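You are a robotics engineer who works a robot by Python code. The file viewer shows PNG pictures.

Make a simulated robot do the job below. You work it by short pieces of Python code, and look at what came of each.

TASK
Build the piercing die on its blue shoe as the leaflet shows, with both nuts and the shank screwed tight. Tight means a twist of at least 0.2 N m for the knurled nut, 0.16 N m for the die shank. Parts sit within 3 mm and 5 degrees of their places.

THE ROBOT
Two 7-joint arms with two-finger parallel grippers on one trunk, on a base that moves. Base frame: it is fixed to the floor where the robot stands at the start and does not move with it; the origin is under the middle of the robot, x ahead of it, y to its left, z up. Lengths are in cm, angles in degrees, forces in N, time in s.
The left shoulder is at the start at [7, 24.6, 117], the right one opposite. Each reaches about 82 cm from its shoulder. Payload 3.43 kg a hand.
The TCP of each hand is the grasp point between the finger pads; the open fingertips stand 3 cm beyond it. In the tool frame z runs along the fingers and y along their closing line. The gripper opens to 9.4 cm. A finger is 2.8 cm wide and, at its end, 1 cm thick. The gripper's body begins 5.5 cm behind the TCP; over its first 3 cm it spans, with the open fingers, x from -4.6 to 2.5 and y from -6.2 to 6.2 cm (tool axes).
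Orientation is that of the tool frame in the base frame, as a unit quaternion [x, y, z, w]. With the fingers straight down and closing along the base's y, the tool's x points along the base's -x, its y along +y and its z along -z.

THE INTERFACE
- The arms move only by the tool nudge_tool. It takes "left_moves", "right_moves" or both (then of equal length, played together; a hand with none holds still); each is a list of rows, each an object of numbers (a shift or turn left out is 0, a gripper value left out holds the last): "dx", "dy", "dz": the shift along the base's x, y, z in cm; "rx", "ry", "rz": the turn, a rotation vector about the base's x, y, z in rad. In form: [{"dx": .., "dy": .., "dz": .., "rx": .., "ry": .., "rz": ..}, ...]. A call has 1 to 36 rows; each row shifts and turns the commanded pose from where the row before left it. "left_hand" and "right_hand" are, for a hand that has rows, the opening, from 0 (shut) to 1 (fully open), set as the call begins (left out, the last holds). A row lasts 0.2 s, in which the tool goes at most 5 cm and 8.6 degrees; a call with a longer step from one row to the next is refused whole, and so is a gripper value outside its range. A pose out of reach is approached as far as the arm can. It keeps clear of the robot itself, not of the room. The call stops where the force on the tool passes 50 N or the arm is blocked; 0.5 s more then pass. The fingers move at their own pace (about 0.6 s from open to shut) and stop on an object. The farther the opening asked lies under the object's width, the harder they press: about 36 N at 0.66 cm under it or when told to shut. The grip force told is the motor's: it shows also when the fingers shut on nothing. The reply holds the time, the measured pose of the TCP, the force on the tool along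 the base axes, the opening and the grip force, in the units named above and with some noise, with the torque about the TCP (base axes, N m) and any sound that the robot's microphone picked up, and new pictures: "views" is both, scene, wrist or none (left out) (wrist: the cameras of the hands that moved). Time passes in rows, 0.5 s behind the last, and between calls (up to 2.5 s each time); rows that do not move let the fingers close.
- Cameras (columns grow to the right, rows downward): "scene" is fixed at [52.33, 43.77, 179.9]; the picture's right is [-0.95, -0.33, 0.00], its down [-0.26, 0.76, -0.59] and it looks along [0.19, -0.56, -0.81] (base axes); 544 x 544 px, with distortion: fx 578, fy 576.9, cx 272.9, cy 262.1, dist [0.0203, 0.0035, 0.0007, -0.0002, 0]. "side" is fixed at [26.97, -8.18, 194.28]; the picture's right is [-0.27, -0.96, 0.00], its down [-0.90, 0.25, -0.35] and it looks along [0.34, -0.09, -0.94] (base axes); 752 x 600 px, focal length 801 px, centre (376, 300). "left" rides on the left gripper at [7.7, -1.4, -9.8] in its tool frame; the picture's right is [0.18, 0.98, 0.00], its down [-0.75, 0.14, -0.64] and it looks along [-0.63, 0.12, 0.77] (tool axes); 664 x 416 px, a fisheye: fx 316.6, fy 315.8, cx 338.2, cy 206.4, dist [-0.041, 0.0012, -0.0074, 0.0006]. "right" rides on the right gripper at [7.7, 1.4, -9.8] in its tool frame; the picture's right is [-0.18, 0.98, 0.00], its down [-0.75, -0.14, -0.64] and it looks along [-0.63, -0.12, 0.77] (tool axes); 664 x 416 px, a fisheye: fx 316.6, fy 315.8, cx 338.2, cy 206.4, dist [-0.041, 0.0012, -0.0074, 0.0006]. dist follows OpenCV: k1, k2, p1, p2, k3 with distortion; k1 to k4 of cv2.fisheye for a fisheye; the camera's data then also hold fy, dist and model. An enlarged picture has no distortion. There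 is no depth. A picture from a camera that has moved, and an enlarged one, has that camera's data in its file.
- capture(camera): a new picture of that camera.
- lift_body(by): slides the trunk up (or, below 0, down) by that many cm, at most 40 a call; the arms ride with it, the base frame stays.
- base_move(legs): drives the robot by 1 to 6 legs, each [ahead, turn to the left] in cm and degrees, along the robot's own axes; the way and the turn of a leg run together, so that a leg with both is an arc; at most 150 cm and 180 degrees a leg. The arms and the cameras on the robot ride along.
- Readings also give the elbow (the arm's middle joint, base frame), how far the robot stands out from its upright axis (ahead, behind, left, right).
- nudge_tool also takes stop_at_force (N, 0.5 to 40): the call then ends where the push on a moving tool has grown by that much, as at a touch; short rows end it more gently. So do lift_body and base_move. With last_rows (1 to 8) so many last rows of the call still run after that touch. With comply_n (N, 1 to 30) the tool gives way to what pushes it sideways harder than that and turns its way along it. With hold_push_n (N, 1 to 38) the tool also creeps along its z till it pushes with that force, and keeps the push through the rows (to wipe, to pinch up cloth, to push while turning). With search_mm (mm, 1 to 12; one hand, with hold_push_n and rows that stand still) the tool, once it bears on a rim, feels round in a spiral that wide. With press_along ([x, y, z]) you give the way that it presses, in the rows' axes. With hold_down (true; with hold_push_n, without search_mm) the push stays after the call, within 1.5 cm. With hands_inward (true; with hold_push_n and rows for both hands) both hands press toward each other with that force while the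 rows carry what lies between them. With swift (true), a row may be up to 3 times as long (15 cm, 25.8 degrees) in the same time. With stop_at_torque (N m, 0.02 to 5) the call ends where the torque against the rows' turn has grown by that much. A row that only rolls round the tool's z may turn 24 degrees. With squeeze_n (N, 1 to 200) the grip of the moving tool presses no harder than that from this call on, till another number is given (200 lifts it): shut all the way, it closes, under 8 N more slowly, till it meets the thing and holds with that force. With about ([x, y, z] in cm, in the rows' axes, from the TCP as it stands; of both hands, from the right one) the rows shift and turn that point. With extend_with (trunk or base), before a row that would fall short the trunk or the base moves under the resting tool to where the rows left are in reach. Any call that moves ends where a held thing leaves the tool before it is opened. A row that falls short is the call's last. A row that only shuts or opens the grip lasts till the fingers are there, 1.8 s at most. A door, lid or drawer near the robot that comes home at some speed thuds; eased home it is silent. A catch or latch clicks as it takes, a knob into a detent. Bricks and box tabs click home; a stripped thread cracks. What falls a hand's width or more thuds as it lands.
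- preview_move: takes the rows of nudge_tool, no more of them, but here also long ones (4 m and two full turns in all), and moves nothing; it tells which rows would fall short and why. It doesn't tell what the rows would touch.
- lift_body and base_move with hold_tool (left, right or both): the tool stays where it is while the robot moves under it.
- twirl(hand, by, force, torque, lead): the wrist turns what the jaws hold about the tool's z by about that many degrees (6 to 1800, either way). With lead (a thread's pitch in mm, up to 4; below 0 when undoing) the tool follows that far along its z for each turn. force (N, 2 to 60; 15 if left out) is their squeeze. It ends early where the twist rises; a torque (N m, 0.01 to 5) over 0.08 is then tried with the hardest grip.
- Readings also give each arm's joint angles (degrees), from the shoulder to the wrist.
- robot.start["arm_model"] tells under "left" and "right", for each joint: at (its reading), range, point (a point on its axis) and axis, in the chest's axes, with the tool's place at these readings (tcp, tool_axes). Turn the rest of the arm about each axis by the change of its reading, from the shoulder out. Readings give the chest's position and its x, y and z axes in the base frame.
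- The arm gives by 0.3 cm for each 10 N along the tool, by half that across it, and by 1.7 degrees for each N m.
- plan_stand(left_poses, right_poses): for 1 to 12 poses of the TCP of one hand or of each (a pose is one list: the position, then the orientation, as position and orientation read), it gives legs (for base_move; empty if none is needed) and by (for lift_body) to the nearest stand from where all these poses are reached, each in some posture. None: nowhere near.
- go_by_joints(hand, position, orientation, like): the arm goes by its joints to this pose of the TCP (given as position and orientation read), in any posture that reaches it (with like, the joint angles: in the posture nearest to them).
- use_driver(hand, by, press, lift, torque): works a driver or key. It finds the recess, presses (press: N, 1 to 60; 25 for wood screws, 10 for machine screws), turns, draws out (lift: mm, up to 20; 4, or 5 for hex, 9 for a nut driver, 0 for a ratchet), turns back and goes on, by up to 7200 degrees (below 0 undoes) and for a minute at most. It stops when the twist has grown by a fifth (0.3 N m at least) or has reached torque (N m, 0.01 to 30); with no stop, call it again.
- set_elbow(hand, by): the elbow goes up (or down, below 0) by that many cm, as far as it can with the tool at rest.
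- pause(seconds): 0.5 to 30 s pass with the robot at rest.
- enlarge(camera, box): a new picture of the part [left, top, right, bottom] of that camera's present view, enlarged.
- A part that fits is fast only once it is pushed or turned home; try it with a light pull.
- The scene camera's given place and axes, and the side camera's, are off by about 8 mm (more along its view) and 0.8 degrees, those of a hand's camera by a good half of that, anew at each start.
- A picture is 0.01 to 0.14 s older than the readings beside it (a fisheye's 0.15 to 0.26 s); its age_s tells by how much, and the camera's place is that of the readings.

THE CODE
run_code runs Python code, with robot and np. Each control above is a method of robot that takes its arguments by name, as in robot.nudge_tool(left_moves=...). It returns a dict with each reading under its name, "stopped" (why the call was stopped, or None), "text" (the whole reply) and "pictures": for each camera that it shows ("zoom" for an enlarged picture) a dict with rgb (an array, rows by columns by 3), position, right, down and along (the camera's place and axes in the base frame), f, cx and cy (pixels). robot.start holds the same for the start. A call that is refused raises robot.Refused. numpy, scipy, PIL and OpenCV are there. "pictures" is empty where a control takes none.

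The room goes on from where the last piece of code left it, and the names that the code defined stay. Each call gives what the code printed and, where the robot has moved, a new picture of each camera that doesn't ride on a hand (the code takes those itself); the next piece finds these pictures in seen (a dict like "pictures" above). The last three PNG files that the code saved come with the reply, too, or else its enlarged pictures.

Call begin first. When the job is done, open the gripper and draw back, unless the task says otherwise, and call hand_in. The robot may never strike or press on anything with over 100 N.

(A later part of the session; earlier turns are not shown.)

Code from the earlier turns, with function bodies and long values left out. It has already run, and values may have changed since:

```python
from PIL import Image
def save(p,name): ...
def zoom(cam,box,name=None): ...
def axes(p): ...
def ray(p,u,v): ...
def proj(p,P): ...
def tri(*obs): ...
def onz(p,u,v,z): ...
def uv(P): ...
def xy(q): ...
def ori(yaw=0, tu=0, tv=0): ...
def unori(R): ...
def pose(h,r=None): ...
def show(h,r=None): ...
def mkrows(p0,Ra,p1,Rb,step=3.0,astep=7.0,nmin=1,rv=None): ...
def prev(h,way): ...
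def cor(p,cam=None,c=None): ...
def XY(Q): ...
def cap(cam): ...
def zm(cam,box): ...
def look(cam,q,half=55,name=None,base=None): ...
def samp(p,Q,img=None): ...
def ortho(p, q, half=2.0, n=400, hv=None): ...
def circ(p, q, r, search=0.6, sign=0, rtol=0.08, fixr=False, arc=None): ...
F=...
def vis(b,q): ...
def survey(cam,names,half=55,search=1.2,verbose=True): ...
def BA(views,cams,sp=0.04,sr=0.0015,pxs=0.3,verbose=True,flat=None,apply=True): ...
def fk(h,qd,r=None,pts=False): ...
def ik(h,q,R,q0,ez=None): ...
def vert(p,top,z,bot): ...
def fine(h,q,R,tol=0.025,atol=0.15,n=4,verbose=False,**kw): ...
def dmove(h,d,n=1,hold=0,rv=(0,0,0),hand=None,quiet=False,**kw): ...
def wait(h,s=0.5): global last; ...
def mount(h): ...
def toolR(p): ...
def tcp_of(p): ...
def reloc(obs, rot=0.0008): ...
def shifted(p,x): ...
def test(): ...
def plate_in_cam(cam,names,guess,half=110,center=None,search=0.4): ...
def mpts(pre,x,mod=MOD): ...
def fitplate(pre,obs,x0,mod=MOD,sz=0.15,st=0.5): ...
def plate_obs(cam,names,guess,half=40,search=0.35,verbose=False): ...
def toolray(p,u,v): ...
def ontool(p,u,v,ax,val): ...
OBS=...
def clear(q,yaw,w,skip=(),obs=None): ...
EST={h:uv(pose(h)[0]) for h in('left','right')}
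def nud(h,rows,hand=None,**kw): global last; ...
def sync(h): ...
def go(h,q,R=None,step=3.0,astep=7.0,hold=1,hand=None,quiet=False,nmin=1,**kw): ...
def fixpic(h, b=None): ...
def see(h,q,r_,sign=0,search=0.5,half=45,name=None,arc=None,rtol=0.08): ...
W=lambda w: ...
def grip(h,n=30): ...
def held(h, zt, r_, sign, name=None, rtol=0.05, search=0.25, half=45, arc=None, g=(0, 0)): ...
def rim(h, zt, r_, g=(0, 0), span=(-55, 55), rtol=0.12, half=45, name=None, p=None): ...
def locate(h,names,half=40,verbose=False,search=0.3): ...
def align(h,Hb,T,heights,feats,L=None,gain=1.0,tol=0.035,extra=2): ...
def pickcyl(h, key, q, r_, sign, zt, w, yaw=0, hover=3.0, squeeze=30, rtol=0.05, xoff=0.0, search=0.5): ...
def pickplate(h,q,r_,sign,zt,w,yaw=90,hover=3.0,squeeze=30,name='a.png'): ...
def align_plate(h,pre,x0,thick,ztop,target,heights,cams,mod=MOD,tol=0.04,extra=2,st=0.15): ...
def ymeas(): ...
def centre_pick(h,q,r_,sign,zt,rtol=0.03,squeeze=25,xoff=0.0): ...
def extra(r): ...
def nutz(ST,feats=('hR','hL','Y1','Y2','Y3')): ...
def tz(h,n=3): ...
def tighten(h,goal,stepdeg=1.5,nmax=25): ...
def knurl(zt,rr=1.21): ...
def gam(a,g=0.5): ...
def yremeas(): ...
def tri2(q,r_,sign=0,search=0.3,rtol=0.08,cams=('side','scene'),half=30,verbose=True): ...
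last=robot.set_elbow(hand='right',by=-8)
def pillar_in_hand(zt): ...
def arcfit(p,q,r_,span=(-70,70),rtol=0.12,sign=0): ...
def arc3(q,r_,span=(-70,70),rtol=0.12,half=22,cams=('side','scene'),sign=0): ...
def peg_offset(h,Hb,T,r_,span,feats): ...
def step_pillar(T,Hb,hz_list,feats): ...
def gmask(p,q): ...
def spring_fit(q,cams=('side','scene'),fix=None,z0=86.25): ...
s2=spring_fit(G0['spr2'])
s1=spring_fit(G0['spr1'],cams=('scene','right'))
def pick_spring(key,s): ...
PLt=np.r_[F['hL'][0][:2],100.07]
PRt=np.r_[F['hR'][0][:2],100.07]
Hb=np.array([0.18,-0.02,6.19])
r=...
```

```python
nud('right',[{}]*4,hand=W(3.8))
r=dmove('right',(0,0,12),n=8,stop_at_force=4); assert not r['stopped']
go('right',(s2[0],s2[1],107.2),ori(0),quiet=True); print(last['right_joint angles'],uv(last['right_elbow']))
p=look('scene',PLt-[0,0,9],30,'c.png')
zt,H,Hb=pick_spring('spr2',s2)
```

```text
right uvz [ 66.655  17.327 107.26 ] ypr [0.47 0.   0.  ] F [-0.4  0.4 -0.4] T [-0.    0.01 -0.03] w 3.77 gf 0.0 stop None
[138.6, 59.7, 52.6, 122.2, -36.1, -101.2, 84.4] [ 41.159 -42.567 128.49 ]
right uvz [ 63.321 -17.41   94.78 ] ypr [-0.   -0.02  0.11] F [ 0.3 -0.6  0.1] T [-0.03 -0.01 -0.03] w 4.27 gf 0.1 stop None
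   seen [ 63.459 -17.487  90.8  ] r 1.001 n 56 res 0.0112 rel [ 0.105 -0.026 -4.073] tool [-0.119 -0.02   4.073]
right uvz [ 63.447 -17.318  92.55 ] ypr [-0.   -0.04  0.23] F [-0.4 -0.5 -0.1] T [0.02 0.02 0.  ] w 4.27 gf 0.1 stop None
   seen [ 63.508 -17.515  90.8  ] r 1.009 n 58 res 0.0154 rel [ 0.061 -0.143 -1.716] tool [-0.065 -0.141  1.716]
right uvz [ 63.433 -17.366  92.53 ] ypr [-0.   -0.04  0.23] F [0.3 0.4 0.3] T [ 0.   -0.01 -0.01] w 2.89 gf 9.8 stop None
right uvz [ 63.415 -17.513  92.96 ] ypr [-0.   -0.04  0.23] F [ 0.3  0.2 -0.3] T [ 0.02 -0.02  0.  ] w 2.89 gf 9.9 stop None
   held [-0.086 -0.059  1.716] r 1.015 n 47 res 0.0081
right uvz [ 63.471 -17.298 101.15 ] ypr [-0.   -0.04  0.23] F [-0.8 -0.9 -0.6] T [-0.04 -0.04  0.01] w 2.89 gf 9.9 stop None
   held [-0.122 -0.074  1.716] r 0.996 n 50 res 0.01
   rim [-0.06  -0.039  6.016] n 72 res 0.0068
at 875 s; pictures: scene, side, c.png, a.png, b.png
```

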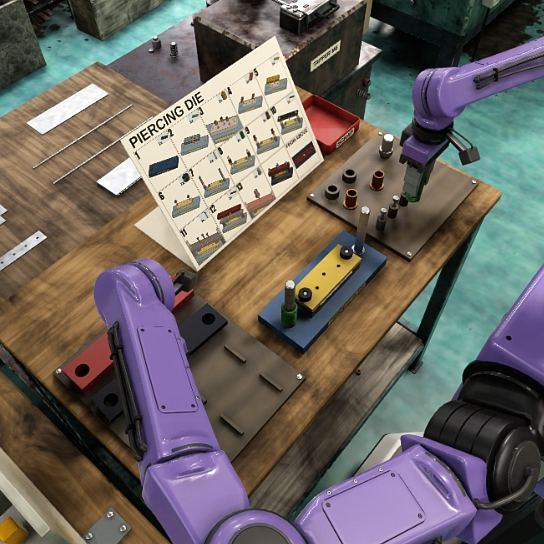

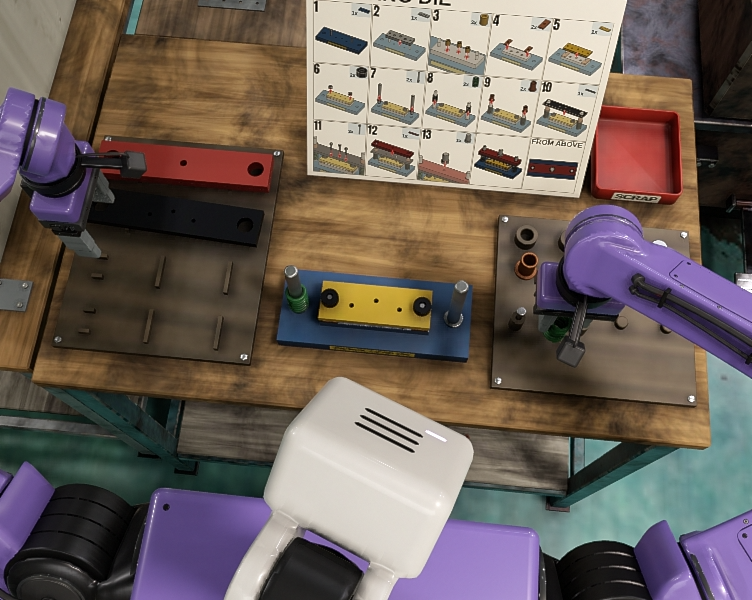

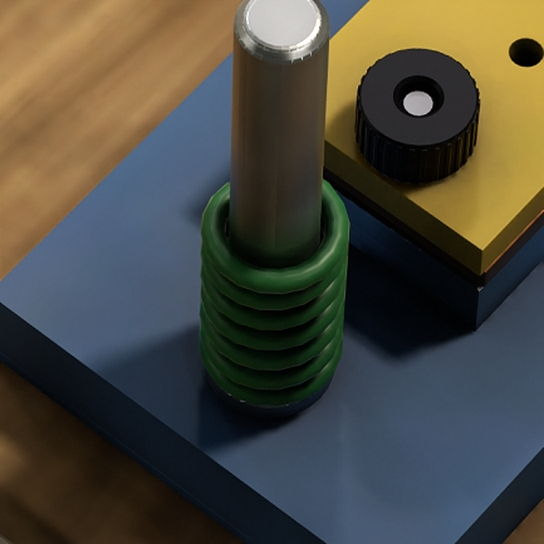

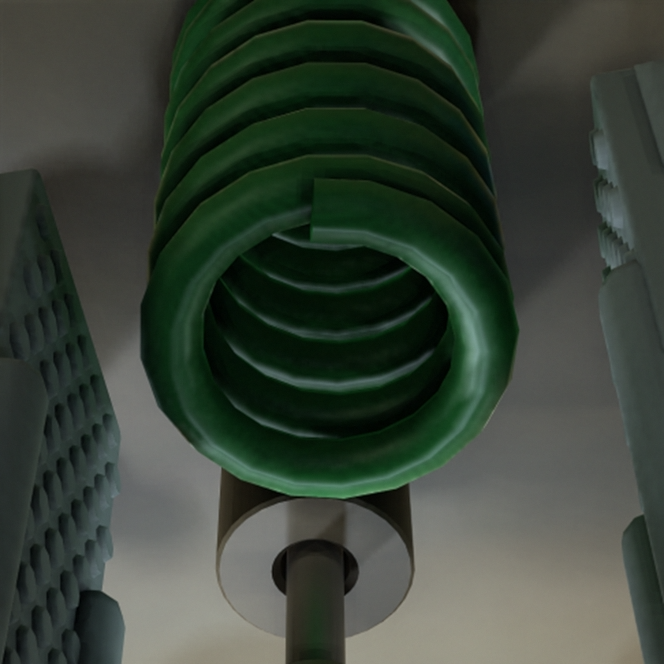

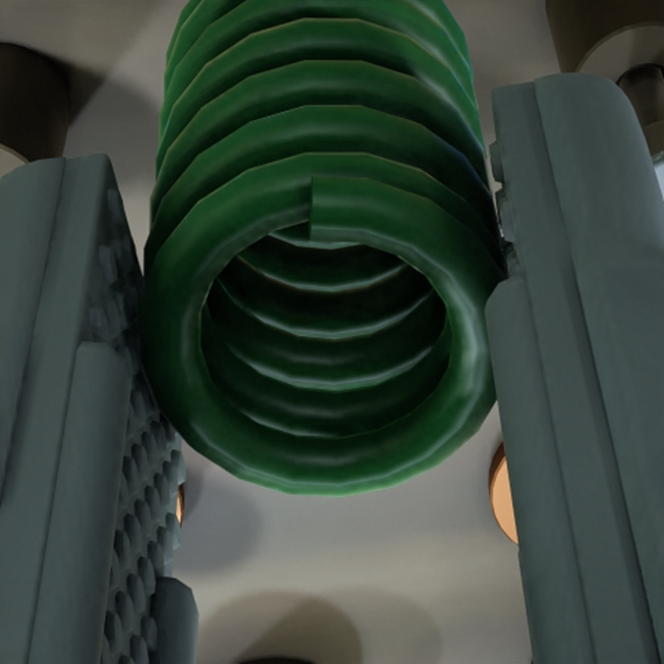

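```python
Hb=np.array([0.0,-0.03,6.27])
go('right',(63.4,-17.4,109.3),ori(0),quiet=True)
go('right',(PRt[0],PRt[1],109.3),ori(0),quiet=True); print(last['right_joint angles'],uv(last['right_elbow']))
go('right',(PRt[0],PRt[1],108.0),ori(0),hold=2,stop_at_force=3)
e=align('right',Hb,PRt,[0.9,0.35],['Y1','Y2','Y3'],tol=0.06)
p=look('scene',PRt+[0,0,1],25,'a.png')
r=dmove('right',(-0.5*e[0],-0.5*e[1],-1.5),n=10,hold=1,stop_at_force=3)
if not r['stopped']: r=dmove('right',(0,0,-5),n=12,hold=1,stop_at_force=4)
if not r['stopped']: r=dmove('right',(0,0,95.2-EST['right'][2]),n=14,hold=2,stop_at_force=4)
save(cap('right'),'b.png')
```

```text
[132.7, 33.8, 61.2, 108.5, -29.3, -93.9, 90.0] [ 48.734 -32.839 133.54 ]
right uvz [ 66.439  -4.681 107.92 ] ypr [-0.    0.09  0.13] F [-0.5  0.5 -0.9] T [0.01 0.03 0.02] w 2.89 gf 10.6 stop None
   located [ 66.417  -4.675 107.989] [ 0.01 -0.    0.08] ['Y1', 'Y2', 'Y3'] maxres 0.28 shift [-0.05   0.018  0.044]
  offset [-0.159 -0.007  1.649]
   located [ 66.771  -4.663 107.397] [0.02 0.07 0.18] ['Y1', 'Y2', 'Y3'] maxres 0.25 shift [0.06  0.039 0.12 ]
  offset [0.183 0.012 1.057]
   located [ 66.65   -4.647 106.625] [0.04 0.06 0.07] ['Y1', 'Y2', 'Y3'] maxres 0.33 shift [0.027 0.088 0.066]
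  offset [0.075 0.027 0.285]
   located [ 66.549  -4.674 106.6  ] [ 0.02 -0.    0.03] ['Y1', 'Y2', 'Y3'] maxres 0.2 shift [-0.012  0.005  0.088]
  offset [-0.021 -0.006  0.26 ]
right uvz [ 66.685  -4.789 104.97 ] ypr [-0.    0.09  0.13] F [-0.1 -0.1 -0.3] T [ 0.01 -0.01  0.03] w 2.89 gf 9.8 stop None
right uvz [ 66.558  -4.71  100.11 ] ypr [-0.    0.11  0.02] F [ 0.2  0.2 -0.5] T [ 0.03  0.01 -0.02] w 2.89 gf 10.3 stop None
right uvz [66.67  -4.613 95.26 ] ypr [-0.    0.11  0.02] F [ 0.1 -0.2 -0.3] T [-0.04  0.02  0.03] w 2.89 gf 10.3 stop None
at 890 s; pictures: scene, side, a.png, b.png
```

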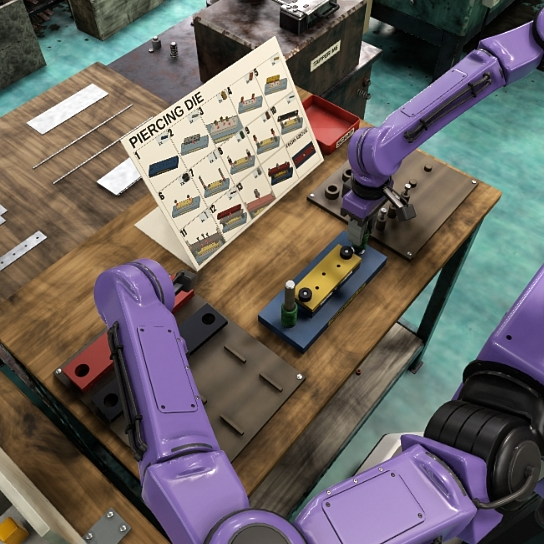

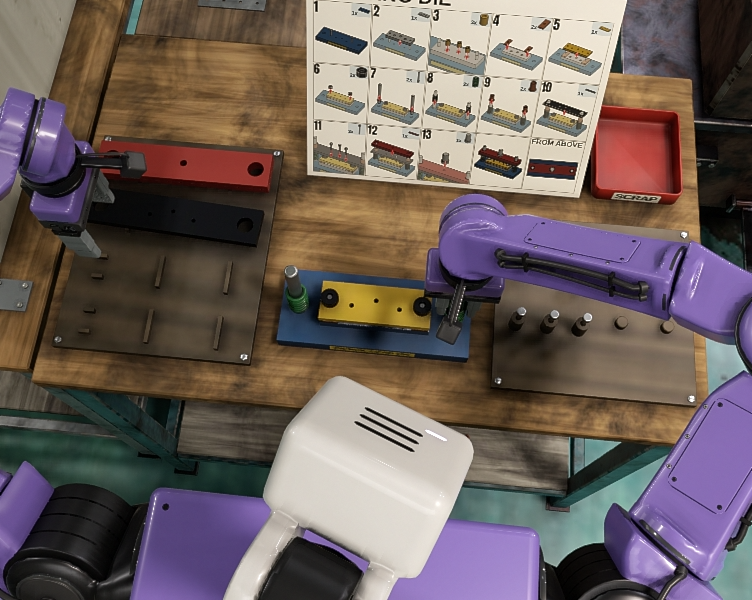

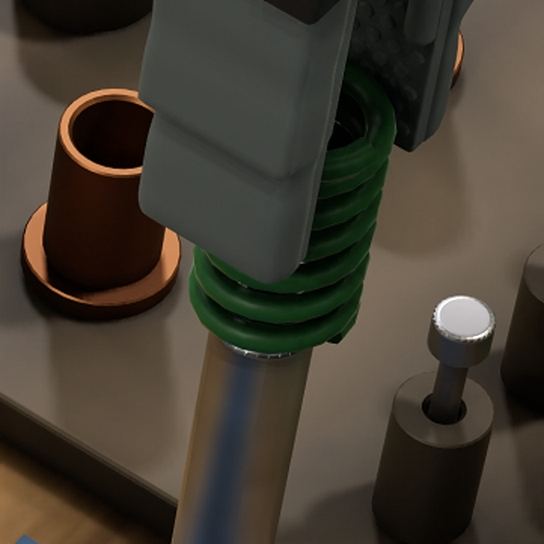

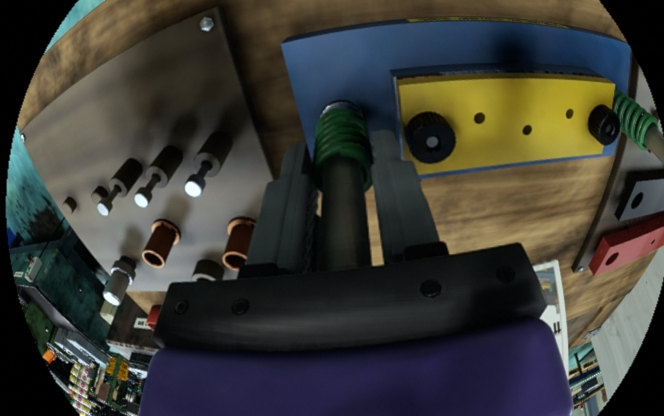

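```python
nud('right',[{}]*4,hand=W(3.7))
r=dmove('right',(0,0,11),n=8,stop_at_force=4); assert not r['stopped']
q=np.array([74.57,-23.27,90.05])
go('right',(q[0],q[1],106),ori(0),quiet=True,hand=W(3.6))
print(clear((q[0],q[1],90.55),0,3.6,['bush2']),clear((75.7,-14.87,90.55),0,3.6,['bush1']))
go('right',q+[0,0,4.2],ori(0),hold=2,stop_at_force=5)
p=look('scene',PRt-[0,0,9],30,'c.png')
c=see('right',q,0.95,0,half=50,name='a.png'); Image.fromarray(gam(ortho(c['p'],c['q'],2.5,600),0.7)).save('b.png')
for rr in (0.92,0.97,1.15,1.2):
    for sg in (1,-1):
        cc=circ(c['p'],c['q'],rr,0,sg,rtol=0.03); print(rr,sg,cc and (cc['q'],round(cc['r'],3),cc['n'],round(cc['res'],4)))
```

```text
right uvz [ 66.643  -4.848 106.28 ] ypr [-0.    0.11  0.02] F [-0.2 -1.1 -0.2] T [-0.01  0.02  0.  ] w 3.71 gf 0.1 stop None
(2.99, 'ph2') (2.17, 'ph1')
right uvz [ 74.644 -23.207  94.34 ] ypr [ 0.11  0.16 -0.2 ] F [-0.3 -0.1 -0.6] T [-0.01 -0.    0.01] w 3.55 gf 0.1 stop None
   seen [ 74.429 -23.305  90.05 ] r 0.922 n 69 res 0.0059 rel [-0.161 -0.06  -4.214] tool [ 0.171 -0.065  4.214]
0.92 1 (array([ 74.43 , -23.303,  90.05 ]), np.float64(0.923), 51, 0.0047)
0.92 -1 (array([ 74.412, -23.304,  90.05 ]), np.float64(0.914), 43, 0.0072)
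0.97 1 (array([ 74.496, -23.305,  90.05 ]), np.float64(0.986), 72, 0.0016)
0.97 -1 (array([ 74.432, -23.312,  90.05 ]), np.float64(0.957), 53, 0.0042)
1.15 1 (array([ 74.434, -23.305,  90.05 ]), np.float64(1.164), 57, 0.0067)
1.15 -1 (array([ 74.455, -23.298,  90.05 ]), np.float64(1.16), 48, 0.0043)
1.2 1 (array([ 74.461, -23.302,  90.05 ]), np.float64(1.189), 44, 0.0051)
1.2 -1 (array([ 74.435, -23.312,  90.05 ]), np.float64(1.192), 44, 0.0063)
at 904 s; pictures: scene, side, c.png, a.png, b.png
```

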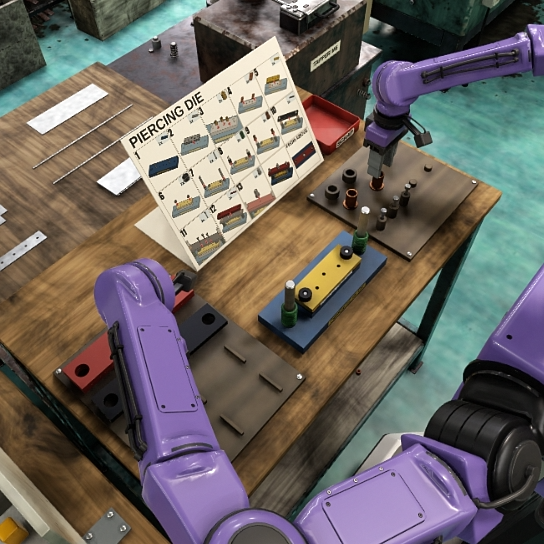

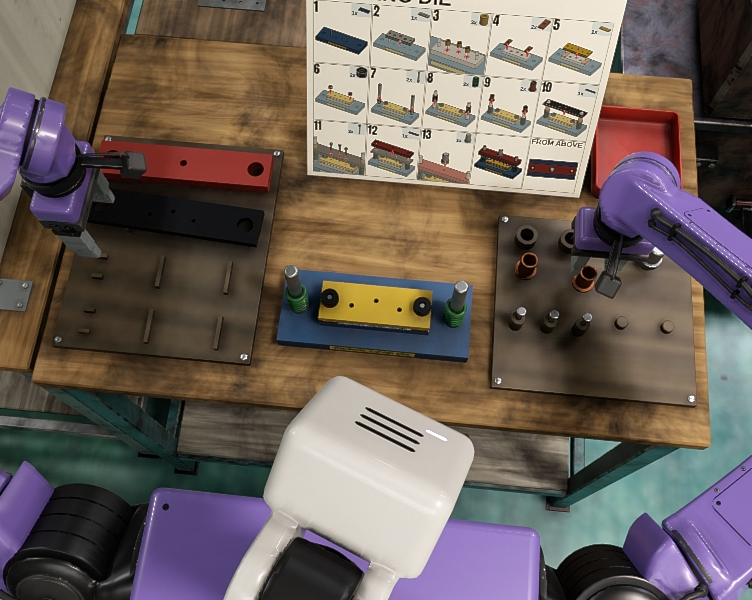

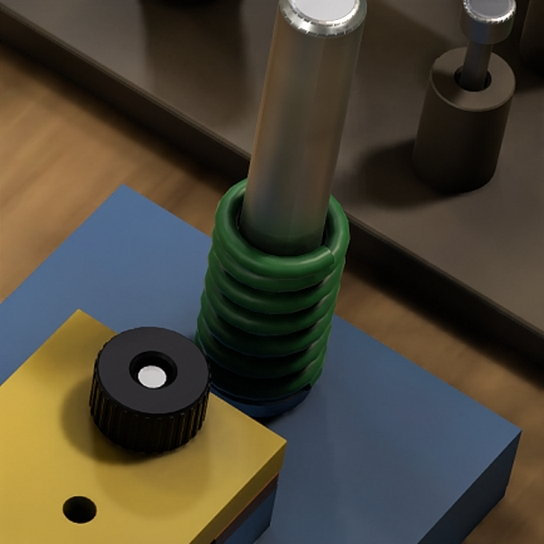

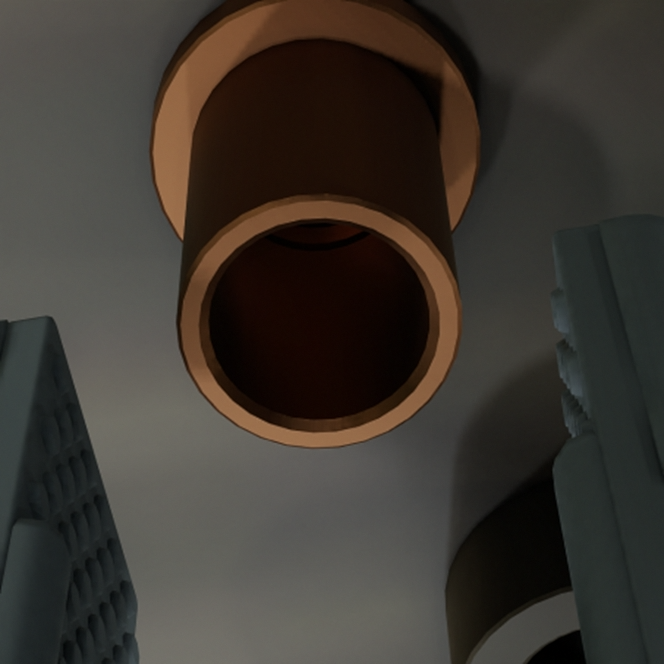

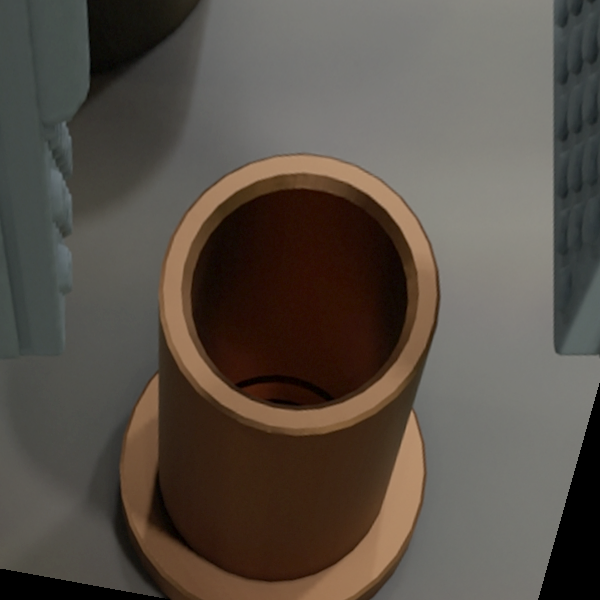

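```python
def pick_bush(key,q):
    dmove('right',(0,0,-1.5),n=3,hold=1,stop_at_force=4,quiet=True)
    zt=centre_pick('right',q,0.986,1,0.6,rtol=0.04,squeeze=25)
    dmove('right',(0,0,8),n=8,hold=1)
    H=held('right',zt,0.986,1,rtol=0.04,half=55,name='b.png'); J=rim('right',zt+3.4,1.2,g=H[:2],span=(-50,60),rtol=0.1,half=55); del OBS[key]
    return zt,H,J
dmove('right',(-0.1,-0.06,0),quiet=True)
zt,H,J=pick_bush('bush2',np.array([74.5,-23.3,90.05]))
```

```text
seen [ 74.587 -23.341  90.05 ] r 0.998 n 72 res 0.0016 rel [ 0.185 -0.032 -2.818] tool [-0.178 -0.041  2.819]
   seen [ 74.506 -23.301  90.05 ] r 0.999 n 72 res 0.0014 rel [-0.071  0.041 -1.453] tool [0.074 0.041 1.453]
   seen [ 74.68  -23.303  90.05 ] r 1.004 n 72 res 0.0018 rel [ 0.119  0.038 -0.608] tool [-0.117  0.037  0.608]
right uvz [ 74.631 -23.341  90.71 ] ypr [ 0.22 -0.16  0.2 ] F [ 1.  -0.3  1. ] T [-0.01 -0.01 -0.03] w 2.29 gf 24.2 stop None
right uvz [ 74.446 -23.306  98.68 ] ypr [ 0.22 -0.16  0.2 ] F [ 0.7 -0.2 -1.2] T [ 0.01  0.   -0.01] w 2.29 gf 23.8 stop None
   held [-0.073  0.005  0.608] r 0.98 n 37 res 0.0059
   rim [-0.156 -0.024  4.008] n 72 res 0.0029
at 911 s; pictures: scene, side, a.png, b.png
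```

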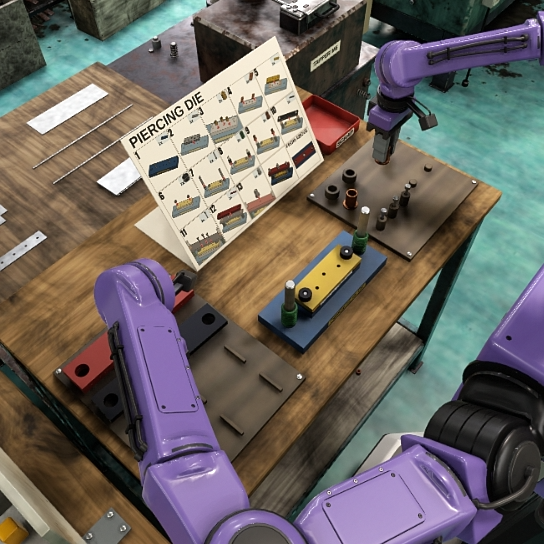

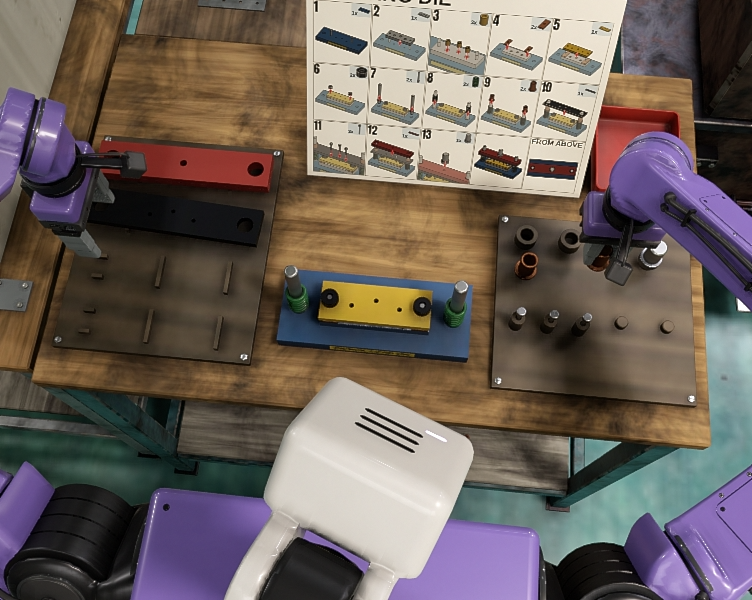

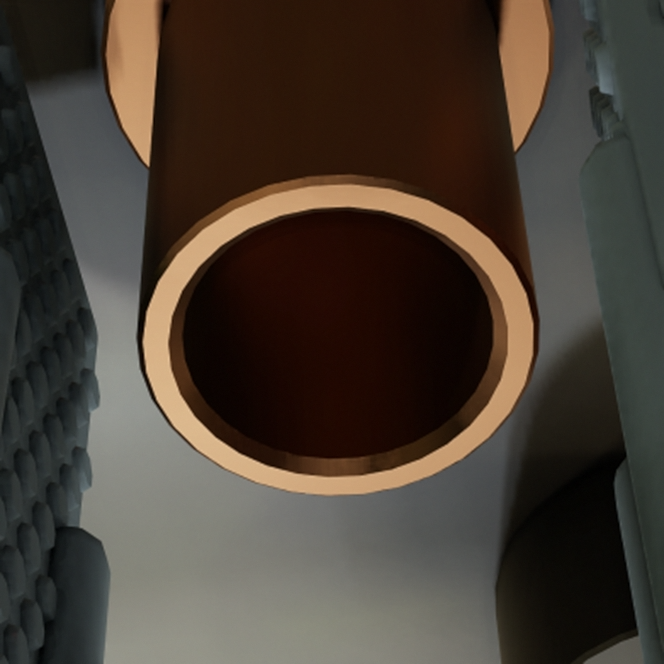

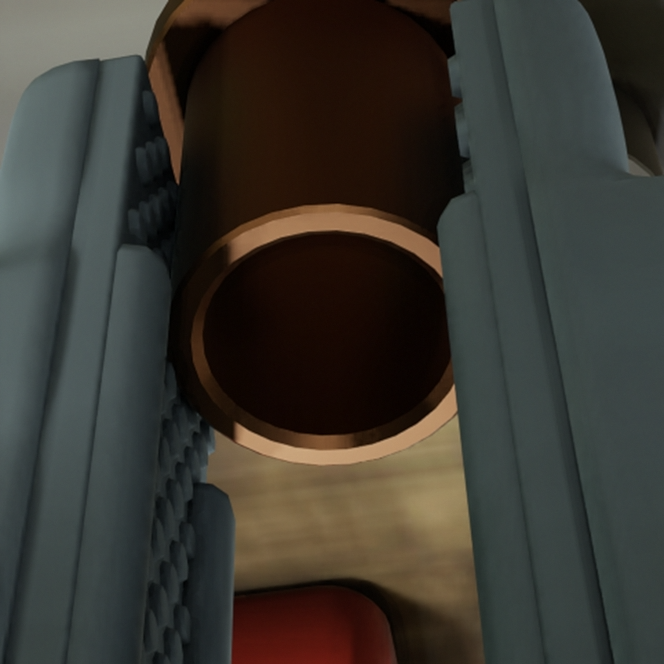

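```python
def put_bush(Hb,P):
    t=EST['right']; go('right',(t[0],t[1],107.5),ori(0),quiet=True)
    go('right',(P[0]+Hb[0],P[1]-Hb[1],107.5),ori(0),quiet=True)
    go('right',(P[0]+Hb[0],P[1]-Hb[1],106.1),ori(0),hold=2,stop_at_force=3)
    e=align('right',Hb,P,[0.9,0.35],['Y1','Y2','Y3'],tol=0.05)
    p=look('scene',P+[0,0,1],25,'a.png')
    r=dmove('right',(-0.5*e[0],-0.5*e[1],-1.3),n=10,hold=1,stop_at_force=3)
    if not r['stopped']: r=dmove('right',(0,0,97.9-EST['right'][2]),n=20,hold=1,stop_at_force=6)
    if not r['stopped']: r=dmove('right',(0,0,-1.1),n=10,hold=2,stop_at_force=4)
    p=look('scene',P-[0,0,6],30,'b.png')
put_bush(np.array([-0.14,-0.02,4.41]),PLt)
```

```text
right uvz [ 66.332  17.276 106.   ] ypr [ 0.11  0.02 -0.11] F [ 0.6 -0.3 -0.7] T [-0.01  0.01  0.  ] w 2.28 gf 23.3 stop None
   located [ 66.373  17.296 105.972] [ 0.22 -0.08 -0.05] ['Y1', 'Y2', 'Y3'] maxres 0.45 shift [ 0.024 -0.015 -0.022]
  offset [-0.022 -0.009  1.493]
   located [ 66.376  17.319 105.491] [ 0.2  -0.18 -0.04] ['Y1', 'Y2', 'Y3'] maxres 0.21 shift [-0.04  -0.047  0.037]
  offset [-0.02   0.007  1.011]
   located [ 66.315  17.324 104.897] [ 0.2  -0.23 -0.1 ] ['Y1', 'Y2', 'Y3'] maxres 0.22 shift [-0.026  0.011  0.051]
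  offset [-0.077  0.007  0.418]
   located [ 66.334  17.3   104.766] [ 0.25 -0.09 -0.09] ['Y1', 'Y2', 'Y3'] maxres 0.24 shift [-0.022  0.033  0.   ]
  offset [-0.058 -0.005  0.286]
   located [ 66.421  17.282 104.746] [ 0.16 -0.07 -0.12] ['Y1', 'Y2', 'Y3'] maxres 0.19 shift [0.029 0.013 0.031]
  offset [ 0.031 -0.023  0.267]
right uvz [ 66.423  17.344 103.48 ] ypr [ 0.11 -0.2  -0.16] F [-0.4 -0.1 -0.4] T [0.   0.04 0.  ] w 2.28 gf 24.3 stop None
right uvz [66.535 17.387 97.87 ] ypr [ 0.11 -0.2  -0.16] F [-1.5  1.4 -0.4] T [0.05 0.04 0.  ] w 2.28 gf 24.0 stop None
  >> stopped in row 7 (right hand): the force on the tool changed by as much as was asked; the commanded pose now lies on the row's line, as far along as the tool got
right uvz [66.482 17.249 97.51 ] ypr [ 0.11 -0.11 -0.02] F [ 0.  -0.1  1. ] T [-0.02  0.03  0.02] w 2.28 gf 23.9 stop stopped in row 7 (right hand): the force on the tool changed by as much as was asked; the commanded pose now lies on the row's line, as far along as the tool got
at 930 s; pictures: scene, side, a.png, b.png
```

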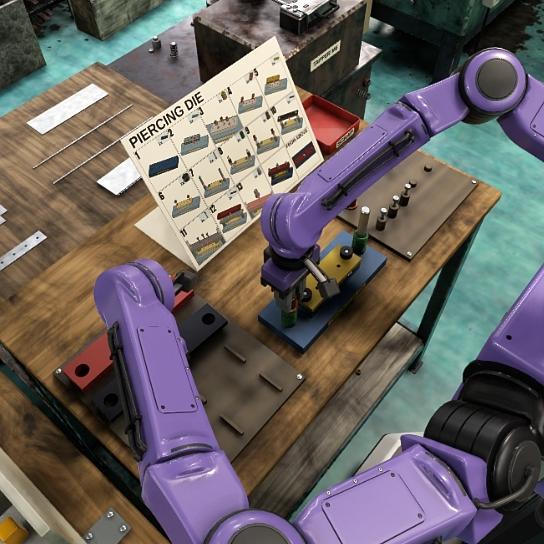

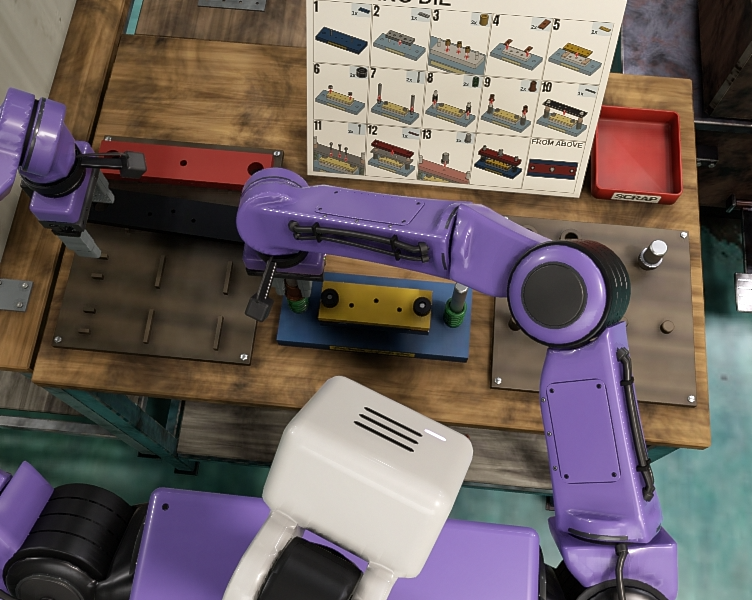

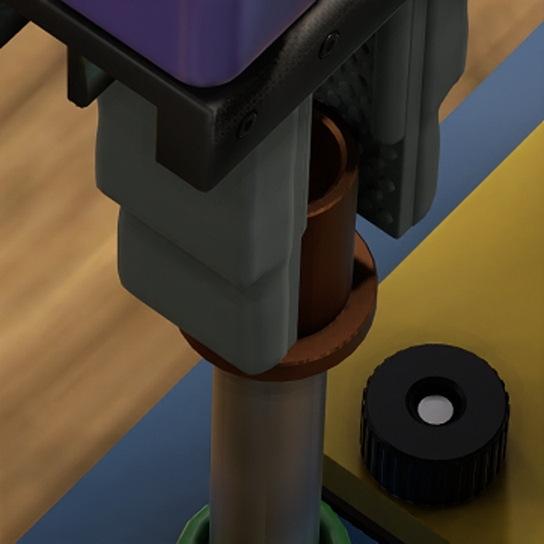

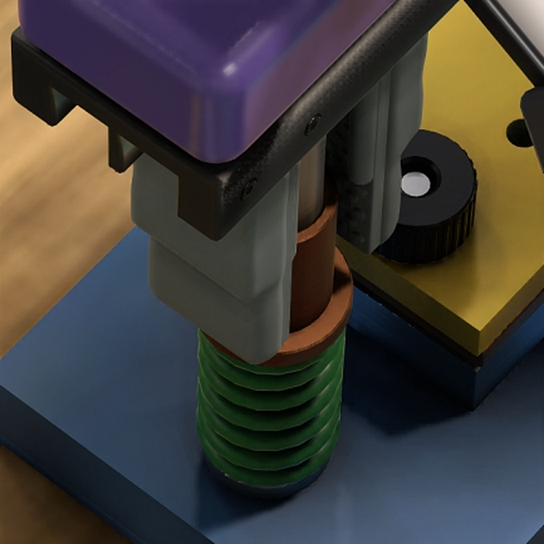

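```python
nud('right',[{}]*4,hand=W(3.6))
r=dmove('right',(0,0,9),n=7,stop_at_force=4); assert not r['stopped']
OBS['PR']=[(PRt[0],PRt[1],0.95,100.1),(PRt[0],PRt[1],1.6,97)]; OBS['PL']=[(PLt[0],PLt[1],0.95,100.1),(PLt[0],PLt[1],1.6,97)]
q=np.array([75.69,-14.87,90.05]); print(clear((q[0],q[1],90.6),0,3.6,['bush1']))
go('right',(q[0],q[1],106.5),ori(0),quiet=True)
go('right',q+[0,0,4.2],ori(0),hold=2,stop_at_force=5)
c=see('right',q,0.986,1,half=50,rtol=0.04); dmove('right',(c['rel'][0],c['rel'][1],0),quiet=True)
zt,H,J=pick_bush('bush1',q)
```

```text
right uvz [ 66.434  17.316 106.61 ] ypr [ 0.11 -0.09 -0.13] F [-0.3 -0.  -0.7] T [ 0.03 -0.06 -0.01] w 3.55 gf 0.0 stop None
(2.2, 'ph1')
right uvz [ 75.807 -14.841  94.33 ] ypr [-0.23 -0.11 -0.02] F [ 0.1 -0.8 -0.3] T [ 0.   -0.01  0.01] w 3.55 gf 0.0 stop None
   seen [ 75.732 -14.881  90.05 ] r 0.999 n 72 res 0.0017 rel [-0.038 -0.113 -4.237] tool [ 0.046 -0.108  4.237]
   seen [ 75.576 -14.895  90.05 ] r 0.988 n 72 res 0.0013 rel [-0.089  0.024 -2.707] tool [0.089 0.024 2.707]
   seen [ 75.666 -14.881  90.05 ] r 0.995 n 72 res 0.0016 rel [ 0.111  0.066 -1.505] tool [-0.111  0.069  1.505]
   seen [ 75.661 -14.803  90.05 ] r 1.002 n 72 res 0.002 rel [ 0.033  0.018 -0.741] tool [-0.033  0.019  0.741]
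right uvz [ 75.668 -14.841  90.83 ] ypr [-0.23  0.    0.  ] F [ 0.1 -0.5  0.3] T [-0.01 -0.   -0.02] w 2.27 gf 23.7 stop None
right uvz [ 75.64  -14.991  98.64 ] ypr [-0.23  0.    0.  ] F [ 0.6 -0.4 -1.1] T [-0.02 -0.02  0.01] w 2.27 gf 23.4 stop None
   held [-0.028  0.007  0.741] r 0.984 n 38 res 0.0067
   rim [-0.084 -0.032  4.141] n 72 res 0.0062
at 951 s; pictures: scene, side, a.png, b.png
```

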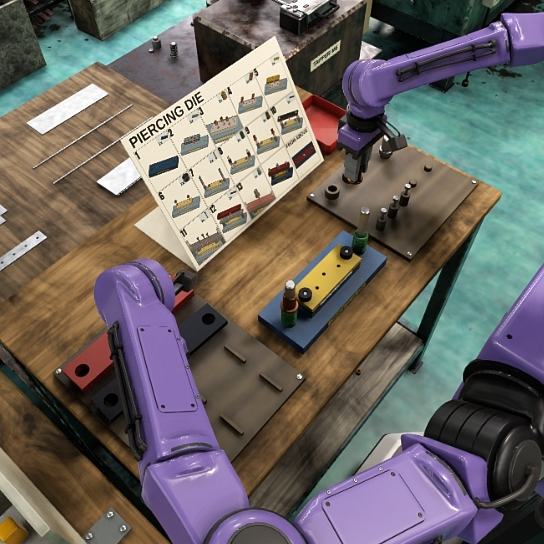

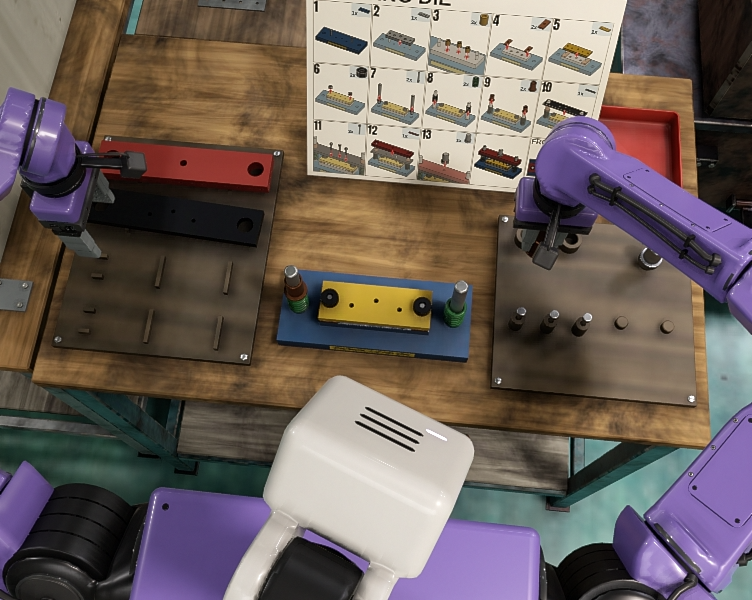

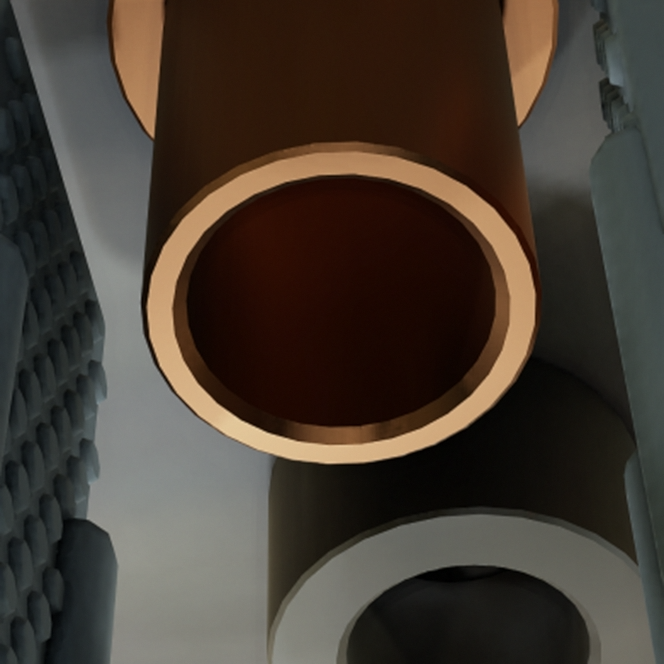

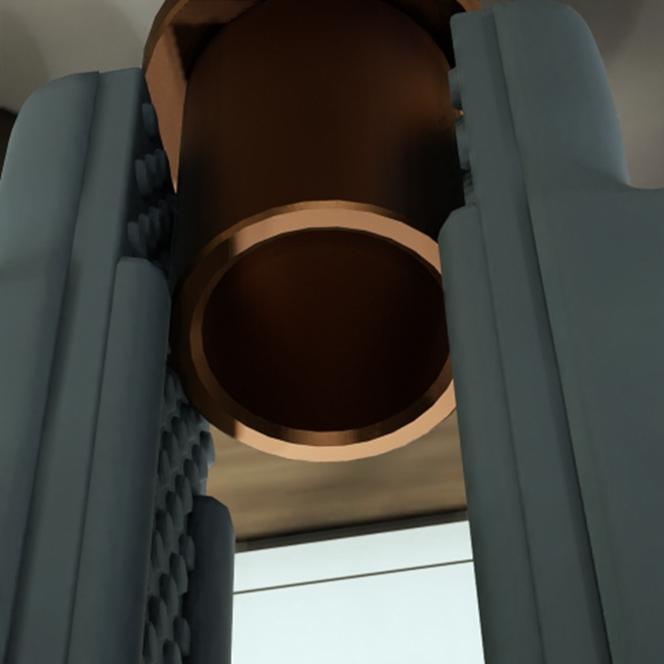

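```python
put_bush(np.array([-0.06,-0.02,4.54]),PRt)
```

```text
right uvz [ 66.651  -4.813 106.07 ] ypr [ 0.11  0.04 -0.23] F [ 0.1  0.4 -0.6] T [0.03 0.03 0.02] w 2.27 gf 23.1 stop None
   located [ 66.557  -4.669 106.072] [ 0.24  0.03 -0.1 ] ['Y1', 'Y2', 'Y3'] maxres 0.25 shift [-0.021  0.05   0.02 ]
  offset [0.057 0.012 1.463]
   located [ 66.4    -4.639 105.719] [ 0.17  0.1  -0.06] ['Y1', 'Y2', 'Y3'] maxres 0.16 shift [-0.039  0.038  0.13 ]
  offset [-0.103  0.048  1.109]
   located [ 66.492  -4.722 104.952] [ 0.23  0.04 -0.09] ['Y1', 'Y2', 'Y3'] maxres 0.05 shift [-0.035  0.054  0.083]
  offset [-0.009 -0.04   0.342]
  >> stopped in row 11 (right hand): the force on the tool changed by as much as was asked; the commanded pose now lies on the row's line, as far along as the tool got
right uvz [ 66.548  -4.714 103.72 ] ypr [0.11 0.   0.  ] F [ 0.3  0.2 -1.7] T [ 0.02 -0.   -0.01] w 2.27 gf 23.2 stop stopped in row 11 (right hand): the force on the tool changed by as much as was asked; the commanded pose now lies on the row's line, as far along as the tool got
at 960 s; pictures: scene, side, a.png, b.png
```

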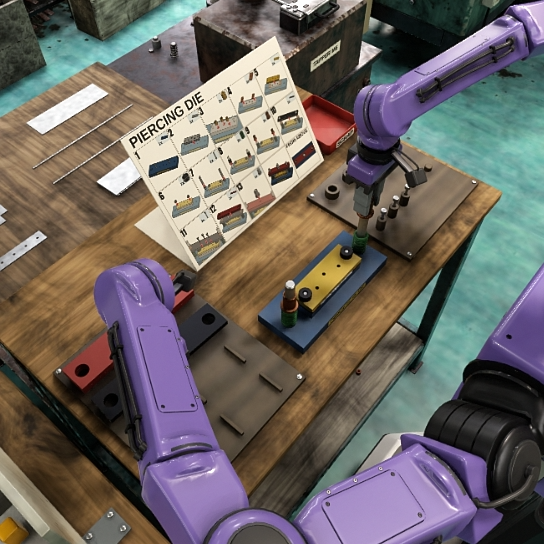

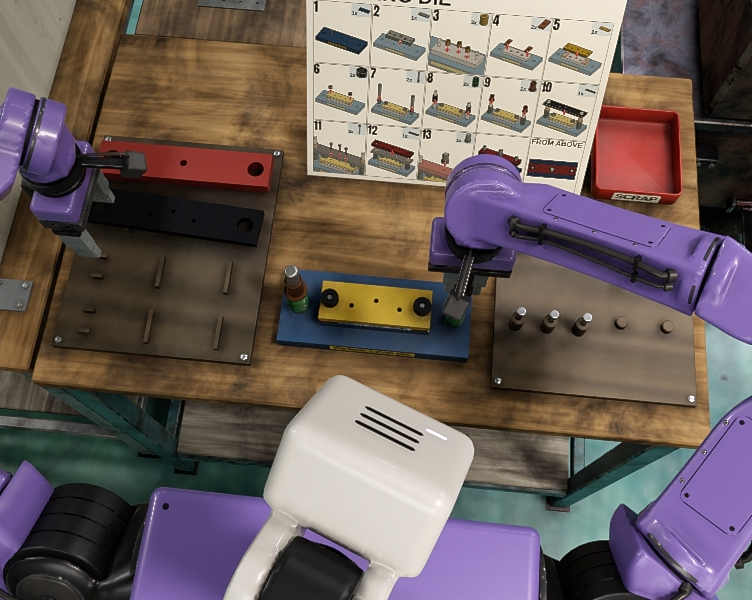

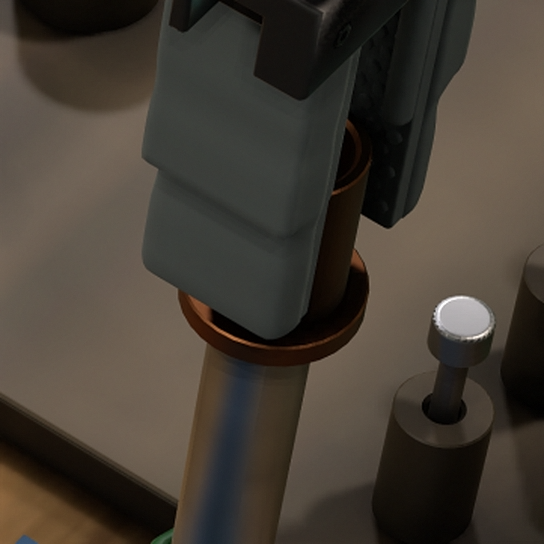

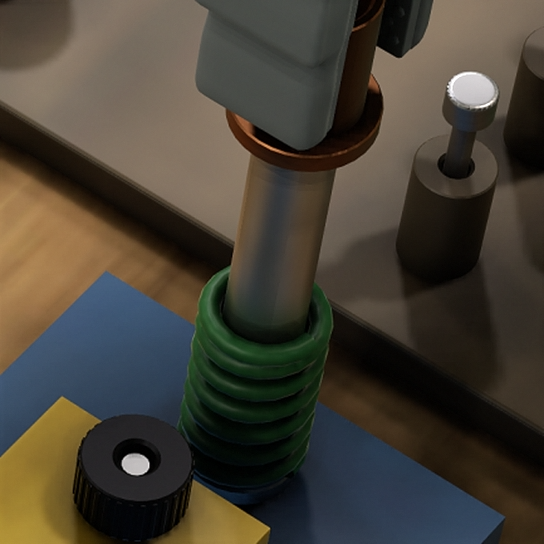

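```python
r=dmove('right',(0,0,-1.5),n=8,hold=1,stop_at_force=6)
if not r['stopped']: r=dmove('right',(0,0,98.1-EST['right'][2]),n=16,hold=1,stop_at_force=6)
if not r['stopped']: r=dmove('right',(0,0,-1.1),n=10,hold=2,stop_at_force=4)
p=look('scene',PRt-[0,0,6],30,'b.png')
```

```text
right uvz [ 66.589  -4.569 102.34 ] ypr [ 0.11 -0.11 -0.02] F [ 1.  -0.7  0.4] T [-0.07  0.01  0.01] w 2.27 gf 23.1 stop None
right uvz [66.431 -4.77  98.09 ] ypr [0.11 0.   0.  ] F [1.  0.5 0.4] T [-0.01 -0.03 -0.01] w 2.27 gf 23.7 stop None
  >> stopped in row 9 (right hand): the force on the tool changed by as much as was asked; the commanded pose now lies on the row's line, as far along as the tool got
right uvz [66.528 -4.689 97.65 ] ypr [0.11 0.   0.  ] F [-0.3 -0.   0.4] T [-0.03 -0.02  0.02] w 2.27 gf 23.5 stop stopped in row 9 (right hand): the force on the tool changed by as much as was asked; the commanded pose now lies on the row's line, as far along as the tool got
at 968 s; pictures: scene, side, b.png
```

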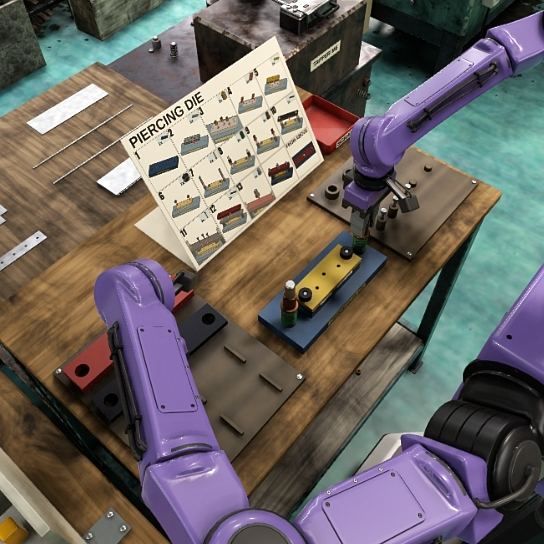

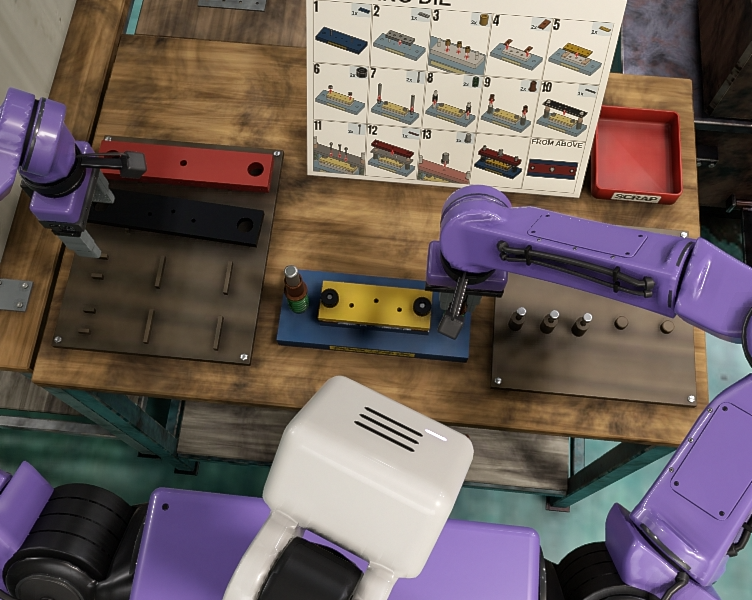

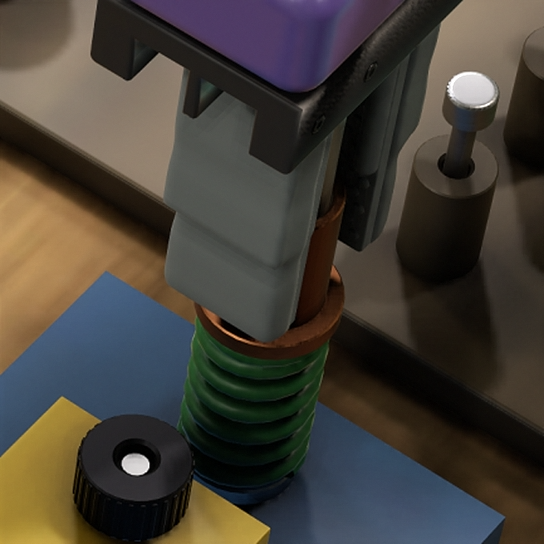

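```python
nud('right',[{}]*4,hand=W(3.6))
r=dmove('right',(0,0,9),n=7,stop_at_force=4); assert not r['stopped']
go('right',(68,-30,106),ori(0))
p=look('scene',(66.5,6.3,93),70,'c.png')
for P in (PRt,PLt): tri2(np.r_[P[:2],96.9],1.17,0,search=0.2,half=22)
sync('left')
kc=(F['kR'][0]+F['kL'][0])/2; d=F['kL'][0]-F['kR'][0]; kyaw=-np.degrees(np.arctan2(d[0],d[1])); print(kc,kyaw)
go('left',(kc[0],kc[1],98),ori(90+kyaw),hand=W(6.7)); 
go('left',(kc[0],kc[1],93),ori(90+kyaw),hold=2); print(last['left_joint angles'],uv(last['left_elbow']))
MODK={'R':(0,-10.99),'1':(-0.5,-3.327),'2':(0.5,0),'3':(-0.5,3.327),'L':(0,10.99)}
F['kR'][1]=F['kL'][1]=1.228
b,xs=fixpic('left')
for k in('k1','k2','k3'): c=see('left',F[k][0],0.313,0,0.4)
save(cap('left'),'a.png')
```

```text
right uvz [ 66.612  -4.463 106.64 ] ypr [ 0.11 -0.09 -0.13] F [ 0.4 -0.6  0.1] T [0.01 0.04 0.02] w 3.57 gf 0.0 stop None
right uvz [ 67.865 -30.009 105.87 ] ypr [ 0.22  0.04 -0.23] F [-0.   0.1 -0.3] T [-0.01 -0.01  0.  ] w 3.57 gf 0.0 stop None
   tri [66.528 -4.701 96.848] [0.01, 0.01] [(np.float64(1.176), 46, 0.0052), (np.float64(1.156), 43, 0.0048)]
   tri [66.575 17.213 96.829] [0.017, 0.017] [(np.float64(1.172), 51, 0.0059), (np.float64(1.174), 51, 0.0063)]
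[78.613 37.732 88.474] -3.619472669294499
left uvz [78.584 37.785 97.91 ] ypr [86.55 -0.04 -0.25] F [-0.1 -0.3 -0.2] T [-0.01  0.01  0.02] w 6.78 gf 0.1 stop None
left uvz [78.615 37.872 92.8  ] ypr [86.04  0.07  0.09] F [-0.1 -1.  -0.4] T [-0.01  0.02  0.01] w 6.78 gf 0.0 stop None
[113.7, 47.1, 46.5, 85.1, 87.2, 79.1, -88.1] [ 49.973  50.381 124.15 ]
   seen [77.842 34.489 88.473] r 0.321 n 72 res 0.0023 rel [-0.794 -3.331 -4.41 ] tool [3.378 0.567 4.41 ]
   seen [79.07  37.736 88.475] r 0.316 n 72 res 0.0033 rel [ 0.434 -0.084 -4.408] tool [ 0.055 -0.437  4.408]
   seen [78.301 41.127 88.474] r 0.312 n 72 res 0.0028 rel [-0.334  3.307 -4.41 ] tool [-3.276  0.561  4.41 ]
at 978 s; pictures: scene, side, c.png, a.png
```

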